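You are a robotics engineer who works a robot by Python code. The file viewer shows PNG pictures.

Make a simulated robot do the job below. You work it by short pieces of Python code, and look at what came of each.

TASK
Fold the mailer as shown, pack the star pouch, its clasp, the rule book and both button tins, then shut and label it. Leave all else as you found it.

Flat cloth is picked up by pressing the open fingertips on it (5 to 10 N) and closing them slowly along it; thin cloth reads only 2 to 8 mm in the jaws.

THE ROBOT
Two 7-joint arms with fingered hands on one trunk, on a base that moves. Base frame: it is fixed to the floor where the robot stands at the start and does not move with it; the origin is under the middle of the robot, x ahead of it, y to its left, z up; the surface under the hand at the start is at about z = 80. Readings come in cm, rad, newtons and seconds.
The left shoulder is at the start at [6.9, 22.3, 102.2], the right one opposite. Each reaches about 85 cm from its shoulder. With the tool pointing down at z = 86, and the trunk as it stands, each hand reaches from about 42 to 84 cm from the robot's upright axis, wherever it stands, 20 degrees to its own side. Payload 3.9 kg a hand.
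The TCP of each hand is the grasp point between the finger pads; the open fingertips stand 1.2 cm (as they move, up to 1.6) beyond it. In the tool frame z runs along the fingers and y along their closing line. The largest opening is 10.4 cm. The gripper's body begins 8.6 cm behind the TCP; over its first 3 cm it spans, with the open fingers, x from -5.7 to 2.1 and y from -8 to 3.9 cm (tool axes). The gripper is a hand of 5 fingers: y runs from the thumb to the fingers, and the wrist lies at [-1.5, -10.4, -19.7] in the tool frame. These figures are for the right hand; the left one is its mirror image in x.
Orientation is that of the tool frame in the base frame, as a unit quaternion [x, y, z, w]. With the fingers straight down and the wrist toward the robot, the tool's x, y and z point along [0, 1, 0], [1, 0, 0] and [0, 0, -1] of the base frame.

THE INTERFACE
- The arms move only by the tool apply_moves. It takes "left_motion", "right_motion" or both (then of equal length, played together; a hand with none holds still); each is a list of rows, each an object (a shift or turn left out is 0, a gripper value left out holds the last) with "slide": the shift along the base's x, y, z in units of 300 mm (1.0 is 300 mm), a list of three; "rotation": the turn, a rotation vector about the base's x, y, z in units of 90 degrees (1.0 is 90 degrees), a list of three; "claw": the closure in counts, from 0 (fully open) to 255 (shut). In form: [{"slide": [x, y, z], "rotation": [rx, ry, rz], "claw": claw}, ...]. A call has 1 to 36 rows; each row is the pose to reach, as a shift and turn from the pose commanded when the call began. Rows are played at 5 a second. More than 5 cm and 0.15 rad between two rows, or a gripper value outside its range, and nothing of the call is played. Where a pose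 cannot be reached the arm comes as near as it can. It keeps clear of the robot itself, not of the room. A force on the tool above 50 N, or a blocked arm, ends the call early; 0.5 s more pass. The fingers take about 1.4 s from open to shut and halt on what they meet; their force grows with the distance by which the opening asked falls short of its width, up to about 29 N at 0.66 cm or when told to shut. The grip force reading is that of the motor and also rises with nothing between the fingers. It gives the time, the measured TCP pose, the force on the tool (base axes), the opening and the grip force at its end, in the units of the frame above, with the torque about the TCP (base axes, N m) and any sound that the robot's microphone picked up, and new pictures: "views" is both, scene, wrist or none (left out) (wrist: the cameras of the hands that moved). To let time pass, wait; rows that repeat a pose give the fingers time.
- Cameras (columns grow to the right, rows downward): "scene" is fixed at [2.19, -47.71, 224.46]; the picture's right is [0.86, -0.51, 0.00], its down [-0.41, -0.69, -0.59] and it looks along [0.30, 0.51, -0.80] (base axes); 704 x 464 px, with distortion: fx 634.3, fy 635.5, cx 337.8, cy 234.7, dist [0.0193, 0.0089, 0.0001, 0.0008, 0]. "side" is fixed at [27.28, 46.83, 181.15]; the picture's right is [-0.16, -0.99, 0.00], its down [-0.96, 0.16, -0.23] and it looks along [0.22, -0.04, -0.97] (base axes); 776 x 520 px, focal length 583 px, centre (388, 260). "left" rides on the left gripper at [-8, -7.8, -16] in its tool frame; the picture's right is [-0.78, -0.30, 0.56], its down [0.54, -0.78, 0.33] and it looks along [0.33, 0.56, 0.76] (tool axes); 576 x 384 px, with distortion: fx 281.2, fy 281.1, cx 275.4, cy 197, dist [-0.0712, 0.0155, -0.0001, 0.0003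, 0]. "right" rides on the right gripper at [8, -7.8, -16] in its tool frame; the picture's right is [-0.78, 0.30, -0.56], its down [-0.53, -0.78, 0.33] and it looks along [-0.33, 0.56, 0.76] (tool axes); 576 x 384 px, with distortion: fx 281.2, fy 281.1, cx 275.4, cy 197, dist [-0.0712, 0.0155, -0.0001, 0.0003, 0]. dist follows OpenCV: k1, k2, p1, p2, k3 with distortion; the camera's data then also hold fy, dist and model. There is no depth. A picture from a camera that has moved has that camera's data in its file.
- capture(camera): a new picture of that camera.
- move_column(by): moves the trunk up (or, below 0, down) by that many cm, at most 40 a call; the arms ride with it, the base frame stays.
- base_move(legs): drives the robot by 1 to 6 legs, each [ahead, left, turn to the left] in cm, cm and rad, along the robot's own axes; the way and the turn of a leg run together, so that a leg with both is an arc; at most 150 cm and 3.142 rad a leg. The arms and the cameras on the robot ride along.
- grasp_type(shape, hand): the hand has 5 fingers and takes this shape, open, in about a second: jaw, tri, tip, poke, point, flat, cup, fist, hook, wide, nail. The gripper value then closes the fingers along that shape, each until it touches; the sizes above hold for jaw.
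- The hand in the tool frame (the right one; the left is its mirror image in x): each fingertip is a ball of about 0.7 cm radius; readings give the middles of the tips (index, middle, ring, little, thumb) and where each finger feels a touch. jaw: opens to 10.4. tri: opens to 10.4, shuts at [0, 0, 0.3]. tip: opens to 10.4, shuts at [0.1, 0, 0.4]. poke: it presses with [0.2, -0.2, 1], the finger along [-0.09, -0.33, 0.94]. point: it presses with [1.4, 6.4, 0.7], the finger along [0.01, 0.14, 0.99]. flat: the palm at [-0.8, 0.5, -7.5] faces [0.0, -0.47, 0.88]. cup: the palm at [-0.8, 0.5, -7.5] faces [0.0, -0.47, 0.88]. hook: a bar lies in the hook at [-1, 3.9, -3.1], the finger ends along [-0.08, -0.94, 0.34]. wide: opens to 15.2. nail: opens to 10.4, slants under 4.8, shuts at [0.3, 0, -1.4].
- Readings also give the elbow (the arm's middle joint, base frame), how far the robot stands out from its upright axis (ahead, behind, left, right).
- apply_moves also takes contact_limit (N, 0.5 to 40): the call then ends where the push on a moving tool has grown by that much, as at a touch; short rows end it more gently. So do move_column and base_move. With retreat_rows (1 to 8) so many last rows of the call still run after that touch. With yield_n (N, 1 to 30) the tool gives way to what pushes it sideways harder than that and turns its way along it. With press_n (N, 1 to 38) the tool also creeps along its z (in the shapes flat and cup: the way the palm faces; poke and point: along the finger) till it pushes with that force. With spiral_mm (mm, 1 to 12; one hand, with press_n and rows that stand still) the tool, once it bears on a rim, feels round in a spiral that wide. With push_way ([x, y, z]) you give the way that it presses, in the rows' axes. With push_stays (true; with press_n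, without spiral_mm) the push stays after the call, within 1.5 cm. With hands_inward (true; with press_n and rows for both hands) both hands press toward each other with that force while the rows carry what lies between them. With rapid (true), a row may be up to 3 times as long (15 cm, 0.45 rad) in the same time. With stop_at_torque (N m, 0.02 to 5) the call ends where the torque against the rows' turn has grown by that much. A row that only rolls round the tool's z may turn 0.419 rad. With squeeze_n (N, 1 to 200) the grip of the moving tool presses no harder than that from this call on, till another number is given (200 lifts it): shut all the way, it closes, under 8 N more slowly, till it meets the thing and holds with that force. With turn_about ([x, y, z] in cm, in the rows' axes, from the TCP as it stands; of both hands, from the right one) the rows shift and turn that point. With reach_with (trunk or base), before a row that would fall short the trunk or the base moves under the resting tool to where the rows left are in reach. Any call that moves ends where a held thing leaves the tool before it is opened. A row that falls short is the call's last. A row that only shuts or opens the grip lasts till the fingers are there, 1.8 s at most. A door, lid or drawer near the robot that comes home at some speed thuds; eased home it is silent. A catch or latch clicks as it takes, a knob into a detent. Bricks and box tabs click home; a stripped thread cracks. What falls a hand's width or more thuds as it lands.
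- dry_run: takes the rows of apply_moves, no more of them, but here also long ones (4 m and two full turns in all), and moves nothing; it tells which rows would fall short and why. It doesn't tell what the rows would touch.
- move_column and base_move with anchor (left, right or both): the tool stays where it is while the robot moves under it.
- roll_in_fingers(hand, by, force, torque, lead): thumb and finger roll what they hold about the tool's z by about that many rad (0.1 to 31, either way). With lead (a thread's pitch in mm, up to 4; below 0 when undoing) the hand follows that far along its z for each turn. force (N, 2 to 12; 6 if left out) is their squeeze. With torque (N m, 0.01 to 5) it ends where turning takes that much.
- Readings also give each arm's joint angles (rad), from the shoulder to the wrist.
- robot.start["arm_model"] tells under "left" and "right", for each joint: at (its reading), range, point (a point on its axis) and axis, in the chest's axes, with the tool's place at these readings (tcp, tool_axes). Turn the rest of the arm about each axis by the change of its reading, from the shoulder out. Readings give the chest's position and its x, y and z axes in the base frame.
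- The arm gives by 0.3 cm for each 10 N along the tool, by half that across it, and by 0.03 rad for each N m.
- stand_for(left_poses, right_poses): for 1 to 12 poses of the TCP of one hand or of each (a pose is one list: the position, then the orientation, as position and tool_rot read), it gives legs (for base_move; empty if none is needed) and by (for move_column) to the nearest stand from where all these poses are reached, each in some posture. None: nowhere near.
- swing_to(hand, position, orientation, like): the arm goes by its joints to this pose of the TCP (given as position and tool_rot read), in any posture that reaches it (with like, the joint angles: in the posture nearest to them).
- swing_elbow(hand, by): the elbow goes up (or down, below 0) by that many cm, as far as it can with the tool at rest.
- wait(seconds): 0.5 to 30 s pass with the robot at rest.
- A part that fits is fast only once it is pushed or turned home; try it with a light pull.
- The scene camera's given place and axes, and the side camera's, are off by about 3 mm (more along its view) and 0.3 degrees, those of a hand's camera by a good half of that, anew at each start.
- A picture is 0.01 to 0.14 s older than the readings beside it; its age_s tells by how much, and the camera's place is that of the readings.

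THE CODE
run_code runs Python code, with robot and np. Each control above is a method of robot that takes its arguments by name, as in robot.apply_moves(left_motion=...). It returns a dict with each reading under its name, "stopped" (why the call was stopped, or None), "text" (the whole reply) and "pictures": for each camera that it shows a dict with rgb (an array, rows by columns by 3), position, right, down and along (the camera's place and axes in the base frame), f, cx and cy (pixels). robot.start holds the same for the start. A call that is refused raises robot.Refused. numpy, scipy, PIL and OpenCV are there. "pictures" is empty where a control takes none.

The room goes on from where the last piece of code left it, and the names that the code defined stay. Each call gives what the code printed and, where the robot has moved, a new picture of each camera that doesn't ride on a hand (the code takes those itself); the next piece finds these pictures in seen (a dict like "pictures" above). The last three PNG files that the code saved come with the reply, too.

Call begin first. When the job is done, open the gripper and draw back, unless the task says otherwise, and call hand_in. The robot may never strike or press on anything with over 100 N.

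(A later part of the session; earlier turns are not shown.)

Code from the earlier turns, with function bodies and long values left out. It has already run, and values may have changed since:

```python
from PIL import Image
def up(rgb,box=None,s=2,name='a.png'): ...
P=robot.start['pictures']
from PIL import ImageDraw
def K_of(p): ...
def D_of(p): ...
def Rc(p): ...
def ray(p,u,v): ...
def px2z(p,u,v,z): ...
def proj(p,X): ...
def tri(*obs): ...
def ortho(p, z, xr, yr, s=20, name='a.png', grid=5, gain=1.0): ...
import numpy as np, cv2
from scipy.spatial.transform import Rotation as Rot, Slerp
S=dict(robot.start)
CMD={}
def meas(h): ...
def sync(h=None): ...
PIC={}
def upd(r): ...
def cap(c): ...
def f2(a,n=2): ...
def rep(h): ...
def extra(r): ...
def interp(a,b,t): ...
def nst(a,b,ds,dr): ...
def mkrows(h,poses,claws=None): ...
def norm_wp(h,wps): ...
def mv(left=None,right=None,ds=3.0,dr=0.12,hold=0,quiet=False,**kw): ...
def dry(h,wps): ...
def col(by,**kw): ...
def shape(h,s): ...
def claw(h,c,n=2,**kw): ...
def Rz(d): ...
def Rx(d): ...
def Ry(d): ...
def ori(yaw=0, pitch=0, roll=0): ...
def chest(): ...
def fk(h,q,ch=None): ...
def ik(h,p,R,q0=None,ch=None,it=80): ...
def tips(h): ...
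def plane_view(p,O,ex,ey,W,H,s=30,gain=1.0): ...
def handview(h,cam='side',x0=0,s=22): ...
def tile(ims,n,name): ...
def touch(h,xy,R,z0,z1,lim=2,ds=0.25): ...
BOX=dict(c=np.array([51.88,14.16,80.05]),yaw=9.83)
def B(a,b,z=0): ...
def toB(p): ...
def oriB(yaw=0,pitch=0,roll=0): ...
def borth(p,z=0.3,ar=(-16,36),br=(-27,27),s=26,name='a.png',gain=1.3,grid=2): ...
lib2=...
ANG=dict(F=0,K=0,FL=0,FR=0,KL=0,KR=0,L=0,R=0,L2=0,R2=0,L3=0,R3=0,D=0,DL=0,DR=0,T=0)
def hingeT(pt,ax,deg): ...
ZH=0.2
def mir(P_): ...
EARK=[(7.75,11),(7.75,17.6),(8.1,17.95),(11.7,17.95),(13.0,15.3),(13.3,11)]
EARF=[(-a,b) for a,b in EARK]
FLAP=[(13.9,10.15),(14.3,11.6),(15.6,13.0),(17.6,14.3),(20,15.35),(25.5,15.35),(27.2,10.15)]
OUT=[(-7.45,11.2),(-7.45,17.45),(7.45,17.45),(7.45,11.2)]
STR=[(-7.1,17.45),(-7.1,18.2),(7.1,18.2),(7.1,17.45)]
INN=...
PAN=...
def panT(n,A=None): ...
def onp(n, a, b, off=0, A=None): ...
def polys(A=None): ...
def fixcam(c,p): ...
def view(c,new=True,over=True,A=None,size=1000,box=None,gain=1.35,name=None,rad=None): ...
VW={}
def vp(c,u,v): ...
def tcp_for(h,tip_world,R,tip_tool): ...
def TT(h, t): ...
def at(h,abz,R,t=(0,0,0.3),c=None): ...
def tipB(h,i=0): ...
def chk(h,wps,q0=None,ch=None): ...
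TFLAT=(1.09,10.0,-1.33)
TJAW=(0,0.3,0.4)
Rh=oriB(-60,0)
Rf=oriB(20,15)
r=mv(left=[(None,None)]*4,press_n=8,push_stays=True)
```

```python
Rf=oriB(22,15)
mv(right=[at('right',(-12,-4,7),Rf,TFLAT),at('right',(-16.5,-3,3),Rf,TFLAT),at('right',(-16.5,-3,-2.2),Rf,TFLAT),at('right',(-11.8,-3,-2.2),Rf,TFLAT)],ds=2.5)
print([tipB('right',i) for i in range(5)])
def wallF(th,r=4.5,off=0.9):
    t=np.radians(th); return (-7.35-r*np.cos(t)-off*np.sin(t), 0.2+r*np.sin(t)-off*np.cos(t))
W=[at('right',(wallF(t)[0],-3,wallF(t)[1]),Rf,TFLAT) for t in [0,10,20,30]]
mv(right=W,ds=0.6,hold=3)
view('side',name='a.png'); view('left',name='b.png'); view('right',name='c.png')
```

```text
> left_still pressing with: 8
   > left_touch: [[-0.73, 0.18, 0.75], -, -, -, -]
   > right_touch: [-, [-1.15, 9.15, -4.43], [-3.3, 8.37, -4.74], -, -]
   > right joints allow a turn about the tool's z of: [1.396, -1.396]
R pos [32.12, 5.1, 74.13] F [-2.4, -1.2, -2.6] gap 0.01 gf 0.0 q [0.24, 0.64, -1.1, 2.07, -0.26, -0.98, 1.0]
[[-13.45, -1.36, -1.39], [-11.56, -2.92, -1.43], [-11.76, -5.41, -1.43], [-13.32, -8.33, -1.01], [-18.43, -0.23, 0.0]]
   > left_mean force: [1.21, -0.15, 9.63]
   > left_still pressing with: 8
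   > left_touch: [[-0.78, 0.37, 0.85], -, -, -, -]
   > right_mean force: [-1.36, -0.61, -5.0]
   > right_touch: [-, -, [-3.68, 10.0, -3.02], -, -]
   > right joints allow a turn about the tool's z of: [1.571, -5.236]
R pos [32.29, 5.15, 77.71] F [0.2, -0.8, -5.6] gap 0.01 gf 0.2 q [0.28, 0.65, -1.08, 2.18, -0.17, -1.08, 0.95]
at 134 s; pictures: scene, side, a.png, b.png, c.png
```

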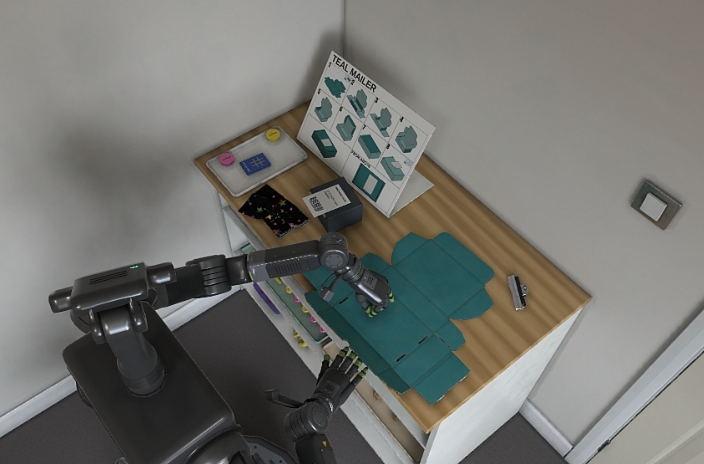

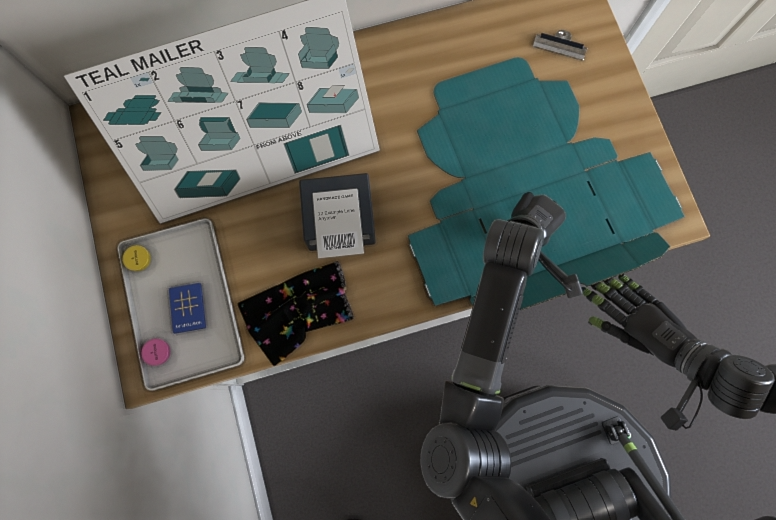

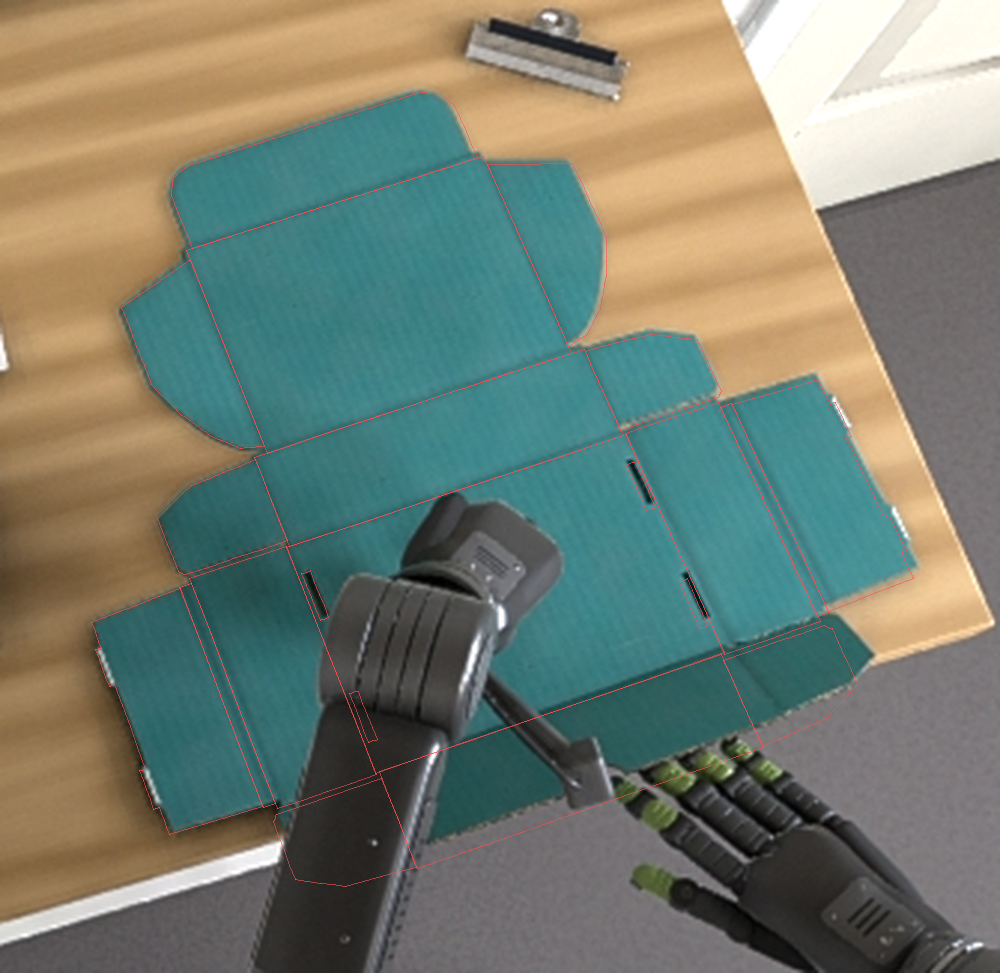

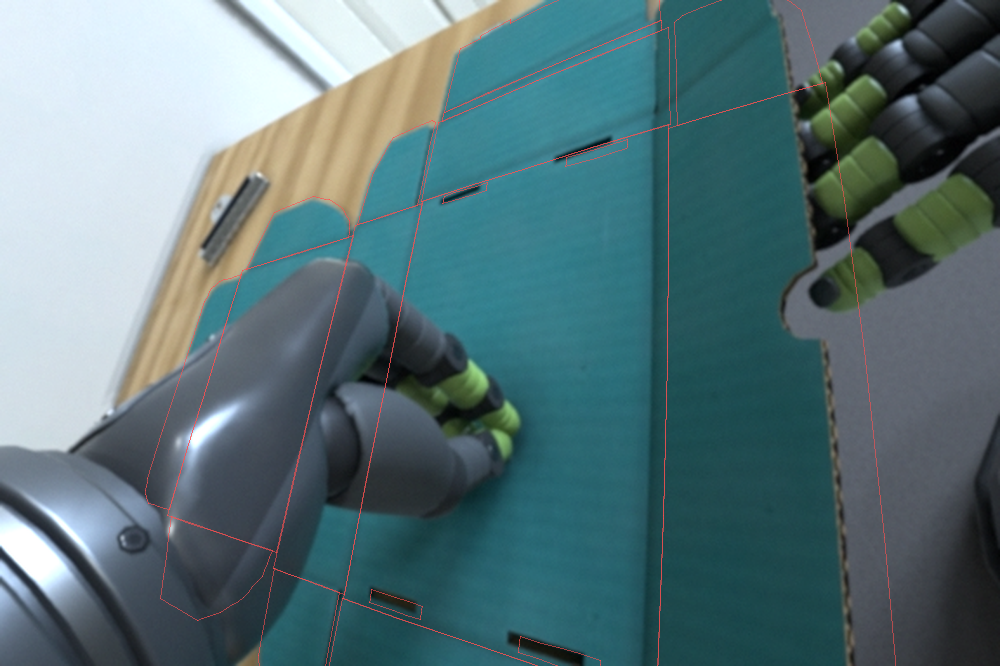

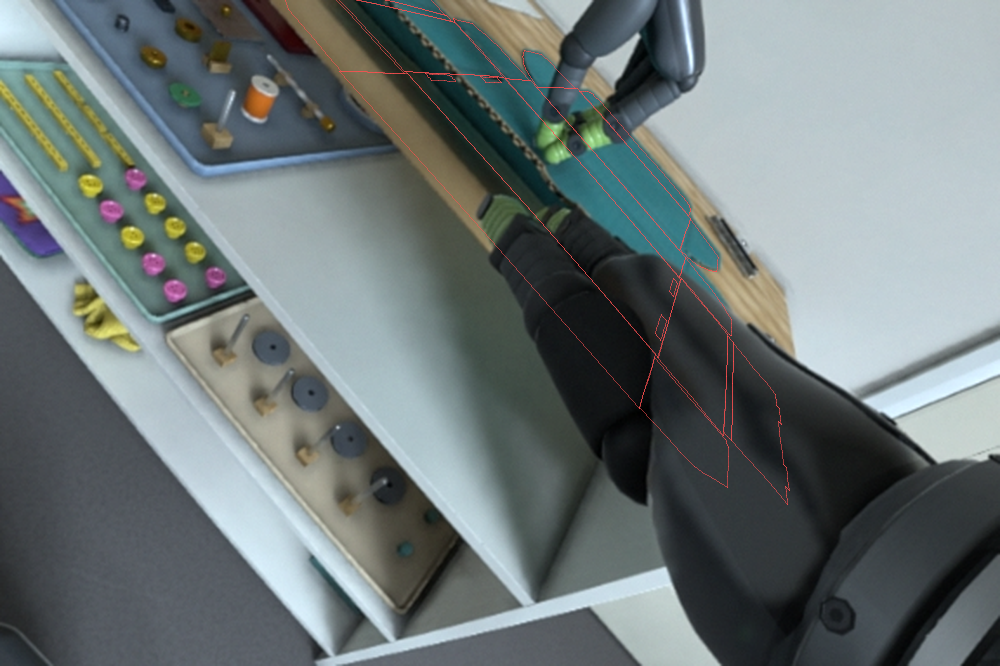

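```python
lib3=r'''
from scipy.optimize import minimize_scalar, least_squares
def fitang(n,pan,ab,*obs,off=0,rng=(-20,200),setit=True):
    def cost(t):
        A=dict(ANG);A[n]=t; X=B(*onp(pan,ab[0],ab[1],off,A))
        return sum(np.linalg.norm(np.cross(X-ray(*o)[0],ray(*o)[1]))**2 for o in obs)
    ts=np.arange(rng[0],rng[1],1.);cs=[cost(t) for t in ts]; t=float(ts[int(np.argmin(cs))])
    print(n,'=',t,'miss',round(min(cs)**.5,2))
    if setit: ANG[n]=t
    return t
def resync(h):
    if np.linalg.norm(S[h+'_contact_force'])<1.6 and 'touch' not in ''.join(l for l in S['text'].split('\n') if l.startswith(h)):
        if np.linalg.norm(meas(h)[0]-CMD[h][0])>0.3 or (meas(h)[1]*CMD[h][1].inv()).magnitude()>0.02: sync(h)
def extra(r):
    skip=('time_s','left_position','left_tool','left_contact_force','left_wrist','left_finger_gap','left_gripper','left_shape','left_fingertips','left_joint','left_elbow','right_position','right_tool','right_contact_force','right_wrist','right_finger_gap','right_gripper','right_shape','right_fingertips','right_joint','right_elbow','trunk travel','robot x','stands out','chest','left joints allow','right joints allow')
    for l in r['text'].split('\n'):
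        if l.strip() and not l.startswith(skip): print('   >',l)
def rep(h):
    p,R=meas(h)
    print(h[0].upper(),'tcpB',f2(toB(p),1),'idx',f2(toB(tips(h)[0]),1),'thumb',f2(toB(tips(h)[4]),1),'FB',f2(Rz(-BOX['yaw']).apply(S[h+'_contact_force']),1),'gap',S[h+'_finger_gap'],'gf',S[h+'_gripper_force'],'q',f2(S[h+'_joint angles'],1))
_mv=mv
def go(left=None,right=None,**kw):
    for h,w in (('left',left),('right',right)):
        if w is not None: resync(h)
    return _mv(left=left,right=right,**kw)
def rel(h,d): return (CMD[h][0]+Rz(BOX['yaw']).apply(d),None)
'''
open('lib3.py','w').write(lib3); exec(lib3)
fitang('F','F',(-13.4,1.0),vp('left',822,340))
fitang('F','F',(-13.4,-11),vp('side',775,705))
go(right=rel('right',(-4,0,-1)),ds=1,hold=3)
view('side',name='a.png'); view('left',name='b.png')
```

```text
F = 37.0 miss 0.12
F = 44.0 miss 0.3
   > left_mean force: [0.06, 0.16, 6.68]
   > left_still pressing with: 8
   > right_mean force: [-0.2, -0.27, -0.11]
R tcpB [-24.8, -5.6, -3.0] idx [-17.3, -1.2, 1.8] thumb [-22.3, -0.2, 3.0] FB [-0.6, 0.6, 0.3] gap 0.01 gf 0.1 q [0.2, 0.7, -1.1, 2.2, -0.3, -1.1, 1.0]
at 136 s; pictures: scene, side, a.png, b.png
```

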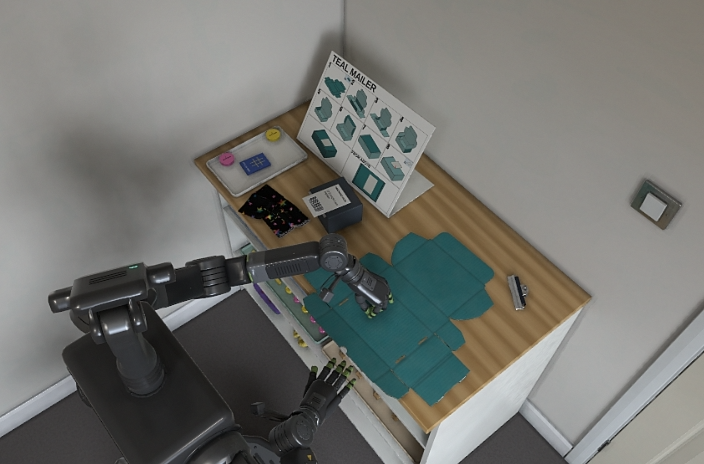

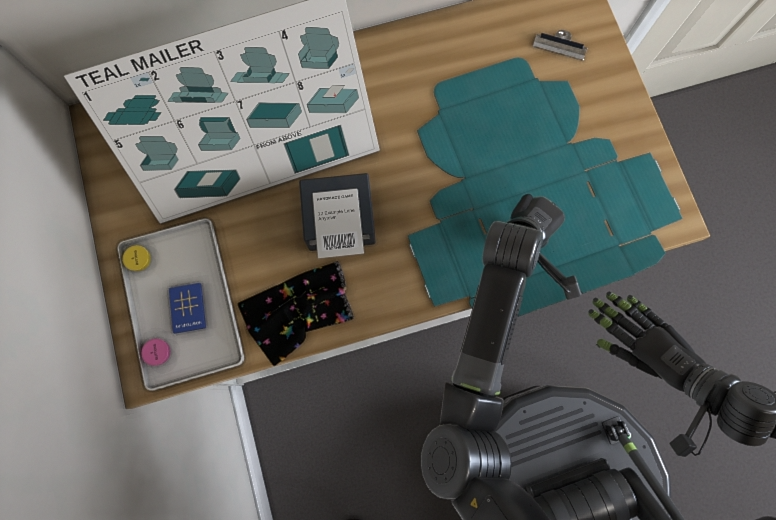

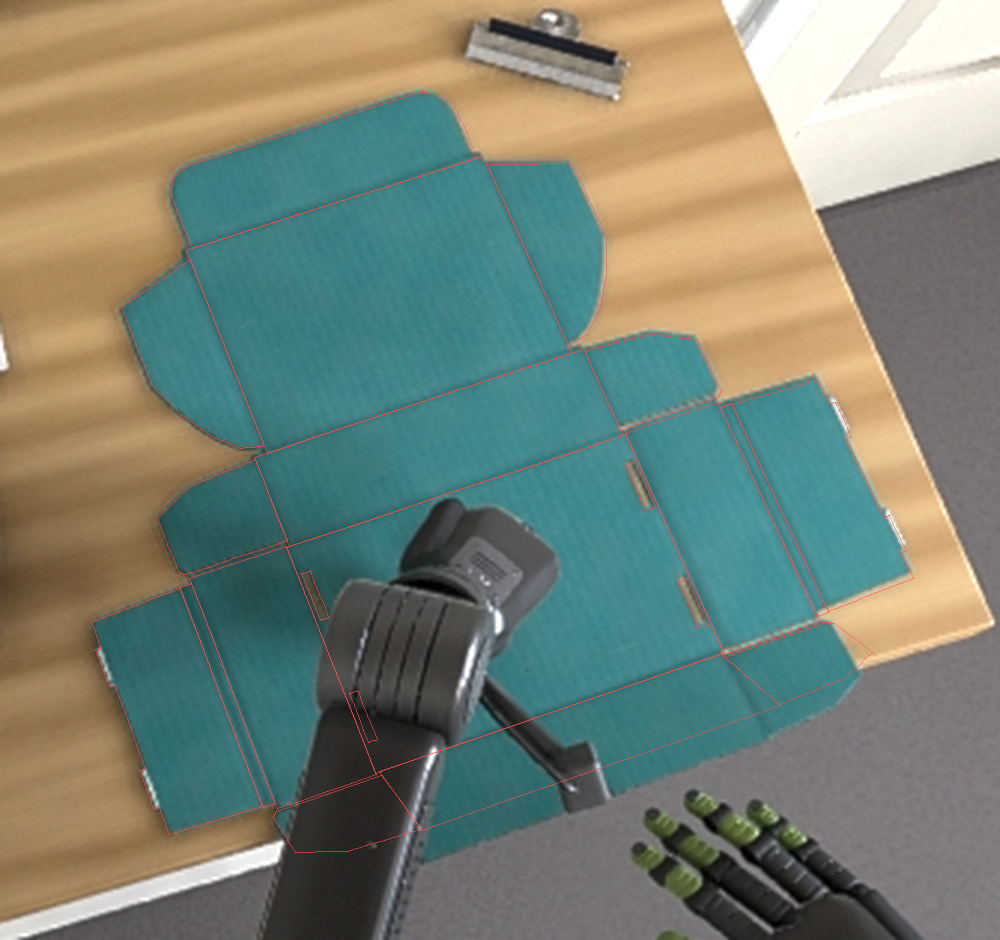

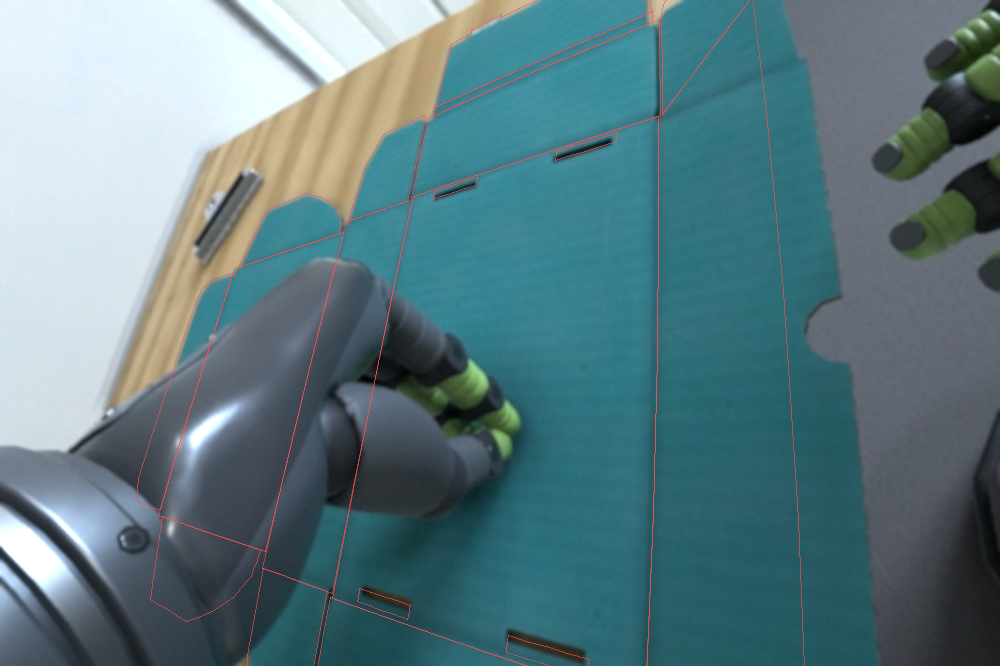

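```python
fitang('F','F',(-13.4,-11),vp('left',806,60))
fitang('F','F',(-13.4,-11),vp('side',768,738))
go(left=rel('left',(0,0,2.5)),ds=1.5)
Rh=oriB(-80,0)
w=at('left',(-1.0,-1,3),Rh,(0,0,0.3),40)
chk('left',[w])
go(left=[w],hold=3)
print([tipB('left',i) for i in range(5)])
r=go(left=rel('left',(0,0,-3)),ds=0.3,contact_limit=3)
r=mv(left=[(None,None)]*6,press_n=15,push_stays=True)
print([tipB('left',i) for i in range(5)])
view('left',name='b.png')
```

```text
F = 7.0 miss 0.27
F = 13.0 miss 0.24
L tcpB [-1.4, 3.2, 3.4] idx [-1.7, 2.7, 2.9] thumb [-1.5, 3.6, 3.2] FB [-0.2, 0.1, -0.1] gap 0.01 gf 10.4 q [0.8, 0.2, -0.7, 1.3, 0.9, -1.2, -0.4]
l [-1.0, -1.0, 3.3] err 0.0 0.0 q [0.96, 0.12, -0.78, 1.04, 1.15, -1.28, -0.85] elb [21.0, 34.0, 100.0] wr [-1.0, 10.0, 23.0]
   > left_mean force: [0.2, 0.04, -0.05]
   > right_mean force: [-0.11, 0.08, -0.14]
L tcpB [-0.9, -1.1, 3.4] idx [-0.7, -6.3, 3.0] thumb [-1.8, 4.0, 3.1] FB [0.6, 0.2, 1.0] gap 8.87 gf 0.0 q [1.0, 0.1, -0.8, 1.0, 1.1, -1.3, -0.9]
[[-0.67, -6.28, 2.99], [1.0, -5.96, 3.03], [2.72, -5.72, 3.42], [4.03, -5.23, 4.92], [-1.81, 4.01, 3.14]]
   > left_touch: [-, [1.03, 5.3, 1.28], -, -, -]
   > stopped in row 9 (left hand): the force on the tool changed by as much as was asked; the commanded pose now lies on the row's line, as far along as the tool got
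L tcpB [-1.1, -0.9, 1.4] idx [-0.8, -6.0, 1.0] thumb [-2.0, 4.2, 1.1] FB [-0.4, -0.3, 0.2] gap 8.87 gf 0.1 q [0.9, 0.1, -0.8, 1.0, 1.1, -1.3, -0.9]
   > left_mean force: [-1.77, 0.64, 11.94]
   > left_still pressing with: 15
   > left_touch: [-, [0.82, 5.01, 1.28], -, -, [-0.3, -5.84, 0.92]]
   > right_mean force: [-0.23, 0.13, -0.28]
L tcpB [-0.9, -1.0, 1.2] idx [-0.6, -6.2, 0.9] thumb [-1.7, 4.2, 0.9] FB [-3.1, 2.3, 15.9] gap 8.66 gf 0.1 q [0.9, 0.1, -0.8, 1.0, 1.1, -1.2, -0.9]
[[-0.61, -6.18, 0.94], [1.1, -5.78, 0.91], [2.77, -5.61, 1.41], [4.01, -5.01, 2.83], [-1.74, 4.18, 0.86]]
at 143 s; pictures: scene, side, b.png
```

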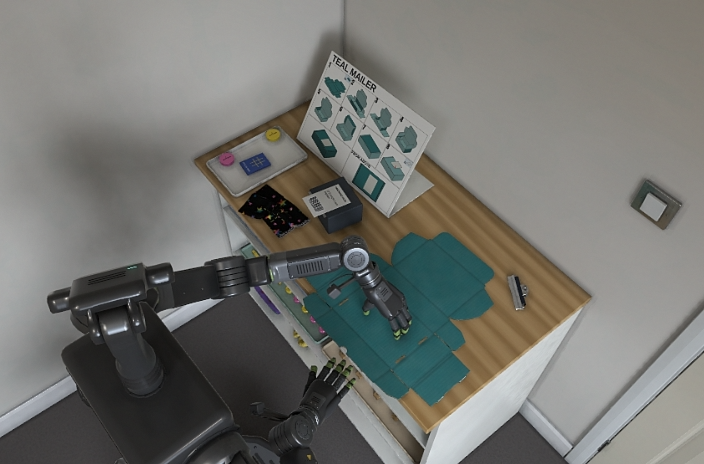

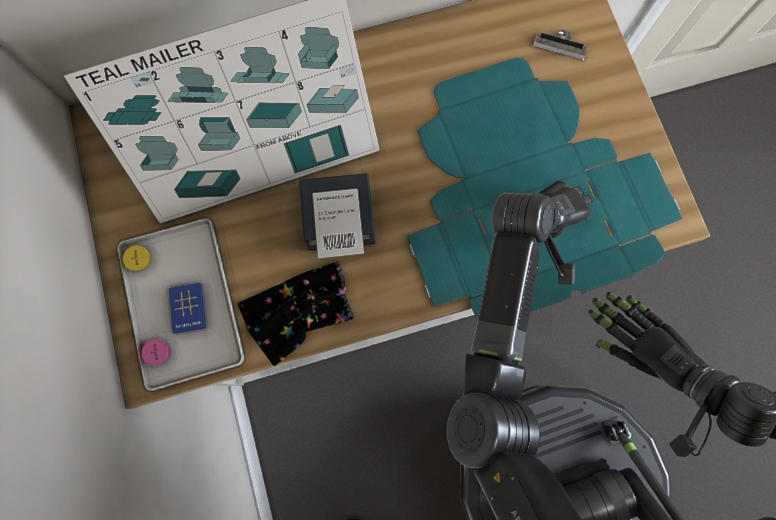

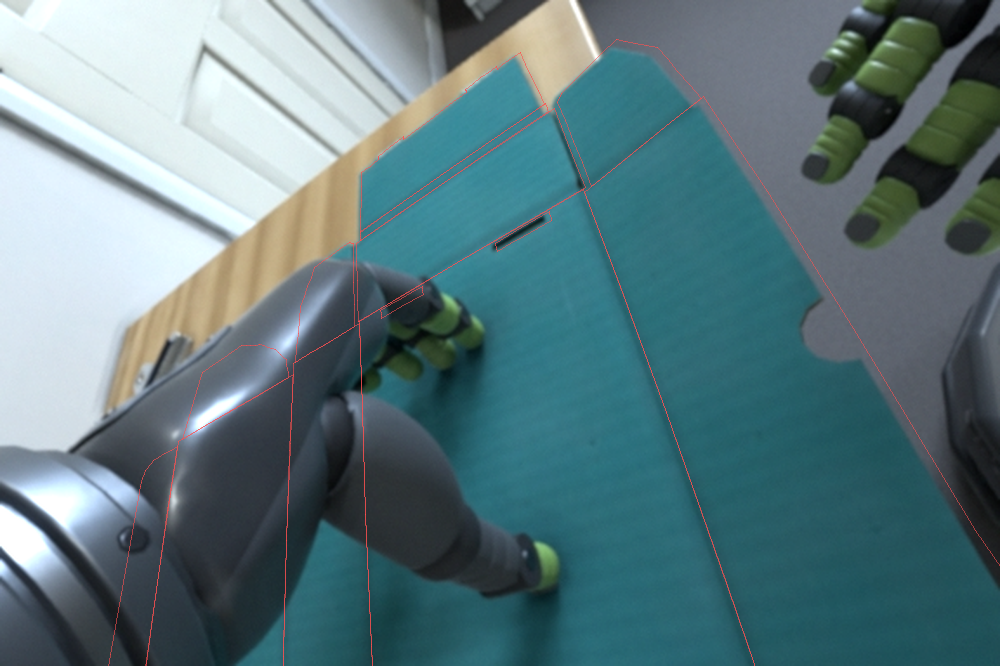

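```python
Rf=oriB(15,15)
go(right=[at('right',(-16,-2,-2.2),Rf,TFLAT),at('right',(-11.8,-2,-2.0),Rf,TFLAT)],ds=2)
for ths in ([0,15,30,45,60],[75,90],[100,115]):
    W=[at('right',(wallF(t,4.5,1.0)[0],-2,wallF(t,4.5,1.0)[1]),Rf,TFLAT) for t in ths]
    r=mv(right=W,ds=0.7,hold=3); print(tipB('right',1))
    if r['stopped']: break
view('left',name='a.png',A=dict(ANG,F=115))
go(right=[rel('right',(-3,0,0.5)),rel('right',(-7,0,0.5))],ds=1,hold=2)
view('left',name='b.png',A=dict(ANG,F=90));view('side',name='c.png',A=dict(ANG,F=90))
```

```text
> left_still pressing with: 15
   > left_touch: [-, [0.91, 5.27, 1.2], -, -, [-0.25, -5.58, 0.92]]
   > right_touch: [-, -, [-3.29, 8.61, -4.71], -, -]
R tcpB [-21.1, -3.2, -6.0] idx [-13.1, 0.1, -1.2] thumb [-18.0, 1.7, -0.0] FB [0.0, -0.4, -0.2] gap 0.01 gf 0.1 q [0.2, 0.5, -1.1, 2.0, -0.4, -1.1, 1.0]
   > left_mean force: [-0.18, 1.12, 15.49]
   > left_still pressing with: 15
   > left_touch: [-, [0.8, 5.0, 1.05], -, -, [-0.29, -5.58, 0.99]]
   > right_mean force: [-3.46, -1.02, -3.94]
   > right_touch: [-, [-1.56, 11.64, -2.18], [-3.69, 11.03, -3.18], -, -]
R tcpB [-19.8, -3.2, -0.3] idx [-11.8, 0.2, 4.5] thumb [-16.6, 1.8, 5.7] FB [-3.3, 0.2, -1.7] gap 0.01 gf 0.0 q [0.3, 0.5, -1.0, 2.2, -0.2, -1.3, 0.9]
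[-10.05, -1.76, 4.81]
   > left_mean force: [0.14, -0.16, 14.96]
   > left_still pressing with: 15
   > left_touch: [-, [0.81, 4.9, 1.05], -, -, [-0.34, -5.53, 1.0]]
   > right_mean force: [-3.85, -0.37, -1.44]
   > right_touch: [-, [-1.49, 11.24, -1.84], -, -, -]
R tcpB [-17.5, -3.3, 1.0] idx [-9.6, 0.1, 5.8] thumb [-14.4, 1.7, 6.9] FB [-3.6, 1.2, -1.3] gap 0.01 gf 0.1 q [0.3, 0.5, -1.0, 2.1, -0.2, -1.3, 0.9]
[-7.89, -1.79, 5.48]
   > left_mean force: [0.46, -0.13, 14.85]
   > left_still pressing with: 15
   > left_touch: [-, [0.81, 4.91, 1.12], -, -, [-0.28, -5.62, 1.02]]
   > right_mean force: [-2.53, -0.89, 2.0]
   > right_touch: [-, [-1.14, 10.79, -1.94], [-3.33, 10.12, -1.99], -, -]
R tcpB [-15.4, -3.3, 1.2] idx [-7.4, 0.0, 6.2] thumb [-12.3, 1.6, 7.2] FB [-1.8, -0.5, 2.6] gap 0.01 gf 0.1 q [0.4, 0.5, -1.0, 2.1, -0.2, -1.2, 0.9]
[-5.5, -1.88, 6.53]
   > left_mean force: [0.59, -0.11, 15.03]
   > left_still pressing with: 15
   > left_touch: [-, [0.8, 4.85, 1.12], -, -, [-0.28, -5.6, 1.01]]
   > right_mean force: [-0.07, -0.3, -0.08]
R tcpB [-22.4, -3.5, 1.3] idx [-14.4, -0.1, 6.2] thumb [-19.3, 1.5, 7.3] FB [0.3, 0.2, -0.5] gap 0.01 gf 0.2 q [0.2, 0.5, -1.1, 2.3, -0.3, -1.3, 0.9]
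at 153 s; pictures: scene, side, a.png, b.png, c.png
```

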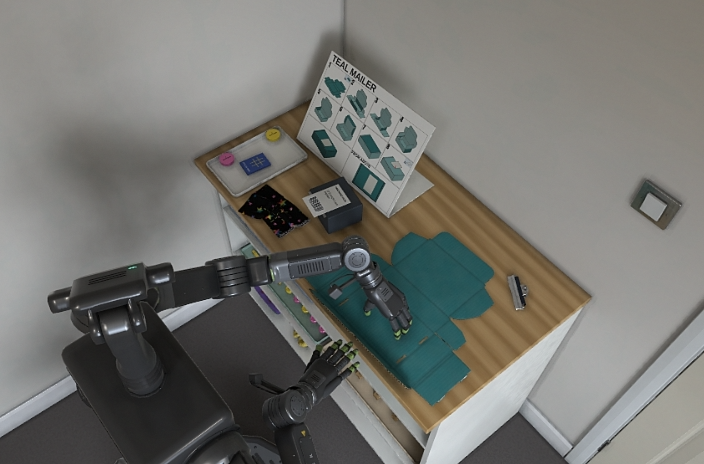

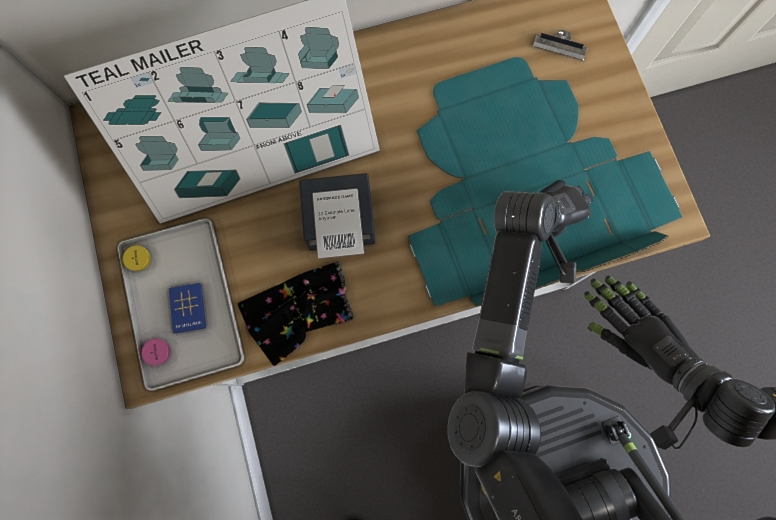

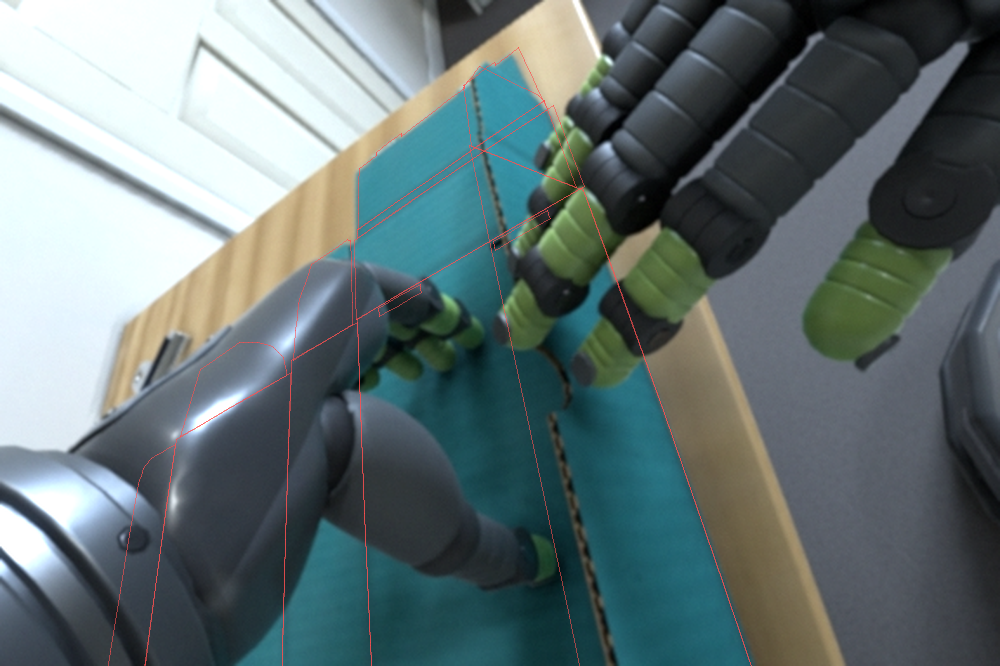

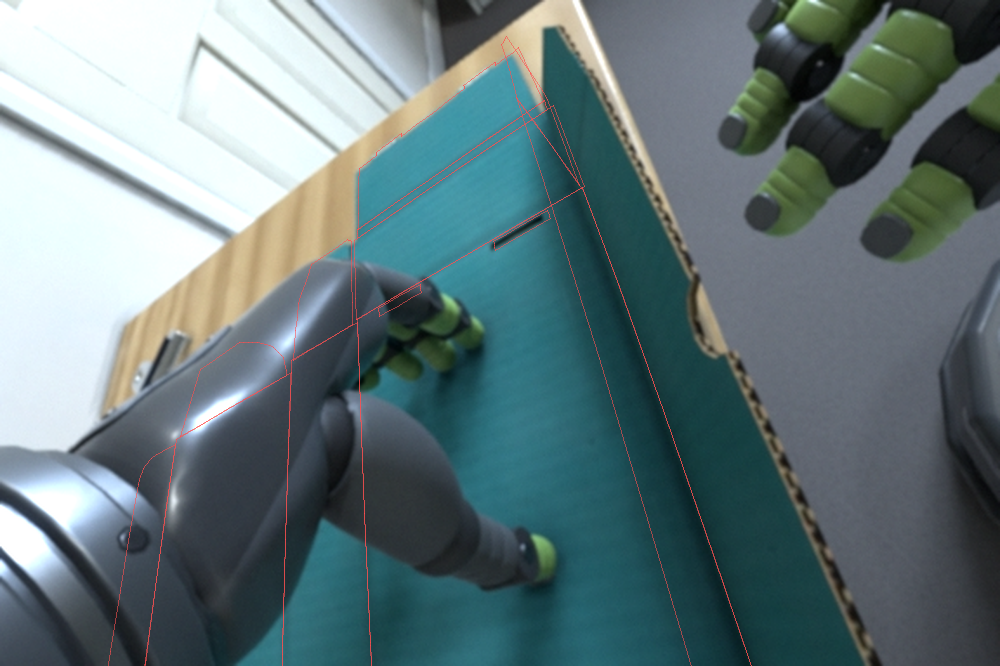

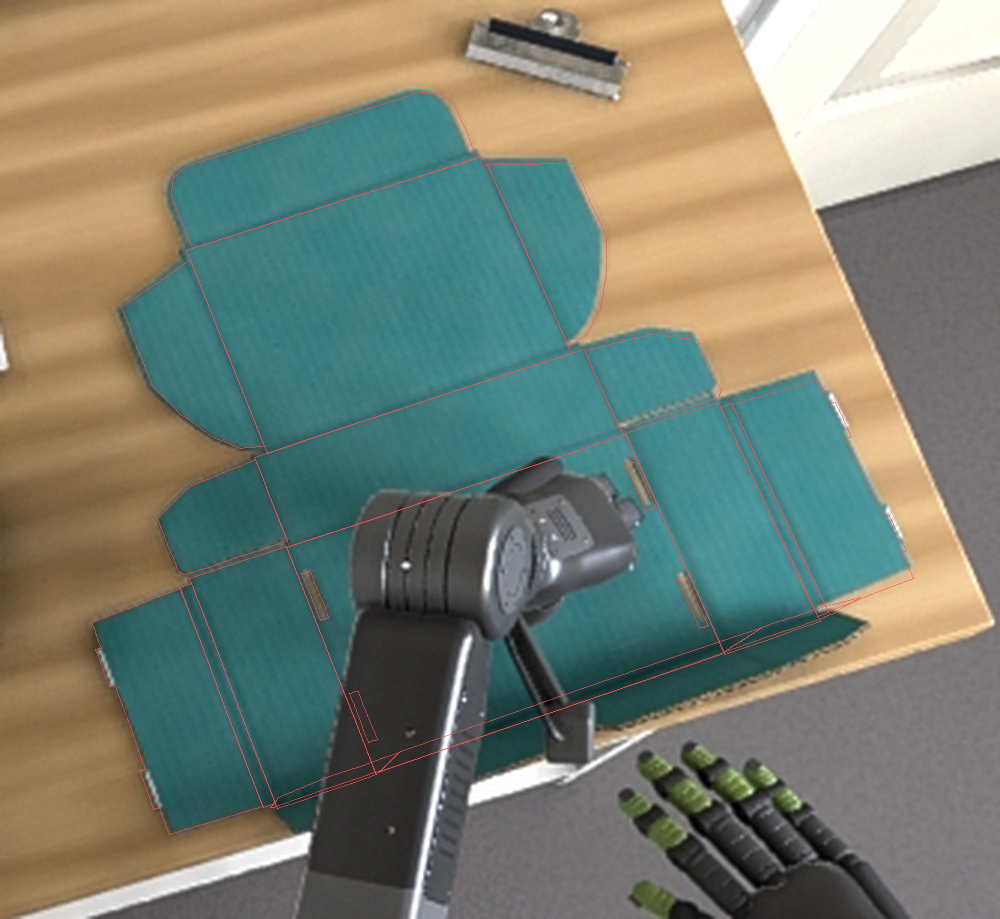

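```python
BOX['yaw']=10.3; BOX['c']=B(0.1,0.05,0)
fitang('F','F',(-13.4,1.0),vp('left',725,352))
print(S['right_fingertips'])
TFLAT=tuple(TT('right',S['right_fingertips'][1]))
go(left=rel('left',(0,0,1.5)),ds=1.5,quiet=True)
go(left=at('left',(3,-1,2.5),oriB(-80,0),(0,0,0.3)),quiet=True)
r=go(left=rel('left',(0,0,-2.5)),ds=0.3,contact_limit=3,quiet=True)
r=mv(left=[(None,None)]*6,press_n=15,push_stays=True)
Rf=oriB(15,5)
W=[at('right',(-13,-2.5,3.6),Rf,TFLAT)]+[at('right',(wallF(t,4.3,1.0)[0],-2.5,wallF(t,4.3,1.0)[1]),Rf,TFLAT) for t in [60,80,100,115,130,145]]
chk('right',W[-1:])
go(right=W,ds=0.8,hold=3); print(tipB('right',1))
view('left',name='a.png',A=dict(ANG,F=145))
```

```text
F = 63.0 miss 0.2
[[1.22, 9.54, -2.41], [-1.1, 10.56, -1.87], [-3.32, 9.67, -2.32], [-5.45, 7.44, -3.44], [4.02, 5.73, -4.6]]
  !! left off by 0.92 0.023
   > left_touch: [-, [0.79, 5.14, 1.22], -, -, -]
   > stopped in row 7 (left hand): the force on the tool changed by as much as was asked; the commanded pose now lies on the row's line, as far along as the tool got
   > left_mean force: [-1.02, 1.27, 11.93]
   > left_still pressing with: 15
   > left_touch: [-, [0.8, 5.1, 1.19], -, -, [-0.18, -5.59, 1.0]]
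   > right_mean force: [0.12, 0.03, 0.11]
L tcpB [3.0, -1.3, 1.5] idx [3.3, -6.4, 1.1] thumb [2.0, 4.0, 1.1] FB [-1.7, 3.6, 17.0] gap 8.8 gf 0.0 q [1.1, -0.0, -0.7, 0.7, 1.2, -1.2, -1.1]
r [-14.7, -4.1, 0.7] err 0.0 0.0 q [0.46, 0.43, -0.93, 2.02, 0.12, -1.37, 0.78] elb [18.0, -26.0, 92.0] wr [-26.0, -9.0, 19.0]
   > left_mean force: [2.89, 2.09, 13.87]
   > left_still pressing with: 15
   > left_touch: [-, [0.89, 5.27, 1.24], -, -, [-0.33, -5.65, 1.01]]
   > right_mean force: [-4.43, -1.0, 1.94]
   > right_touch: [-, [-1.48, 11.68, -2.26], -, -, -]
R tcpB [-14.5, -4.1, 0.9] idx [-5.8, -0.6, 4.3] thumb [-10.4, 1.1, 6.1] FB [-3.8, 0.2, 1.9] gap 0.01 gf 0.1 q [0.4, 0.4, -0.9, 2.0, 0.1, -1.4, 0.8]
[-3.89, -2.57, 4.57]
at 164 s; pictures: scene, side, a.png
```

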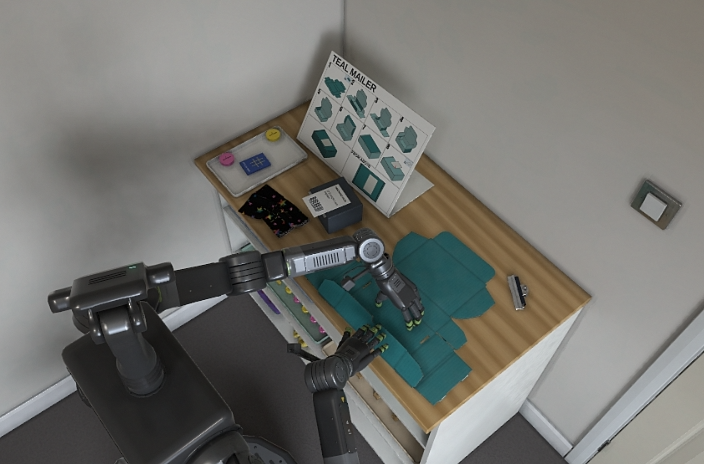

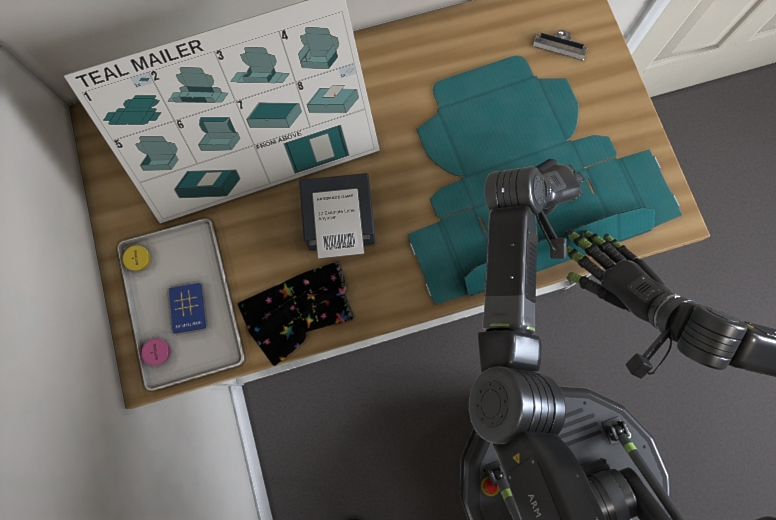

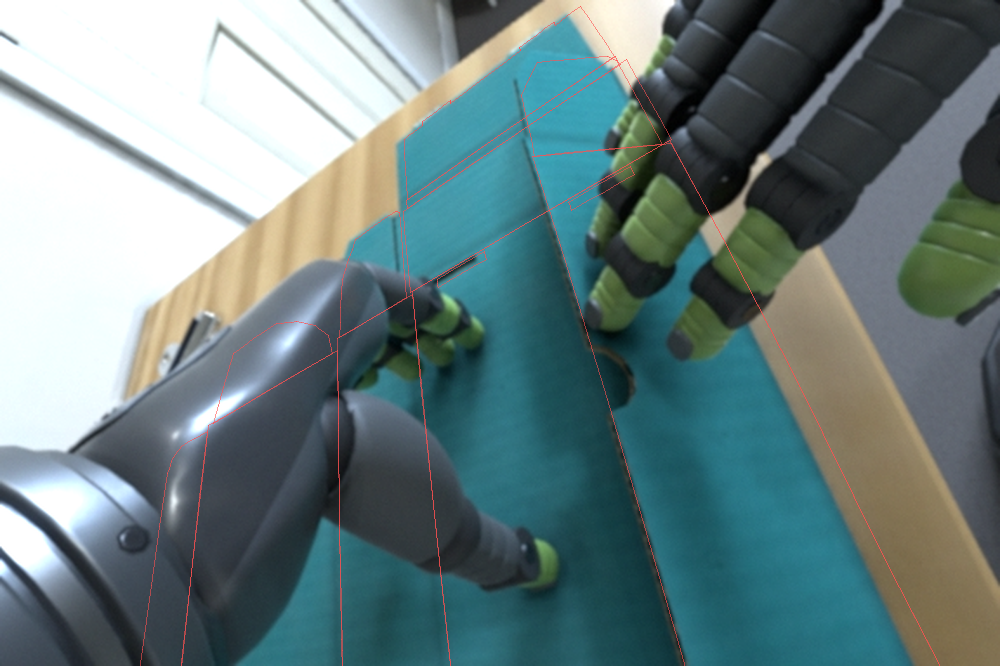

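```python
r=upd(robot.wait(seconds=2)); extra(r)
go(right=[rel('right',(-2,0,1.5)),rel('right',(-5,0,2)),rel('right',(-10,0,1))],ds=1.2,hold=2)
view('left',name='b.png',A=dict(ANG,F=90));view('side',name='c.png',A=dict(ANG,F=90))
```

```text
> left_mean force: [3.78, 1.16, 13.72]
   > left_still pressing with: 15
   > left_touch: [-, [0.71, 5.32, 1.15], -, -, [-0.22, -5.69, 0.95]]
   > right_mean force: [-2.54, -0.23, 4.01]
   > right_touch: [-, [-1.49, 11.3, -1.78], -, -, -]
   > left_mean force: [2.18, 0.95, 15.12]
   > left_still pressing with: 15
   > left_touch: [-, [0.78, 5.24, 1.22], -, -, [-0.32, -5.8, 0.99]]
   > right_mean force: [-0.11, 0.27, -0.29]
R tcpB [-24.5, -4.2, 1.8] idx [-15.8, -0.6, 5.1] thumb [-20.4, 1.1, 6.9] FB [-0.9, 0.3, 0.4] gap 0.01 gf 0.1 q [0.3, 0.5, -1.0, 2.3, -0.1, -1.5, 0.9]
at 169 s; pictures: scene, side, b.png, c.png
```

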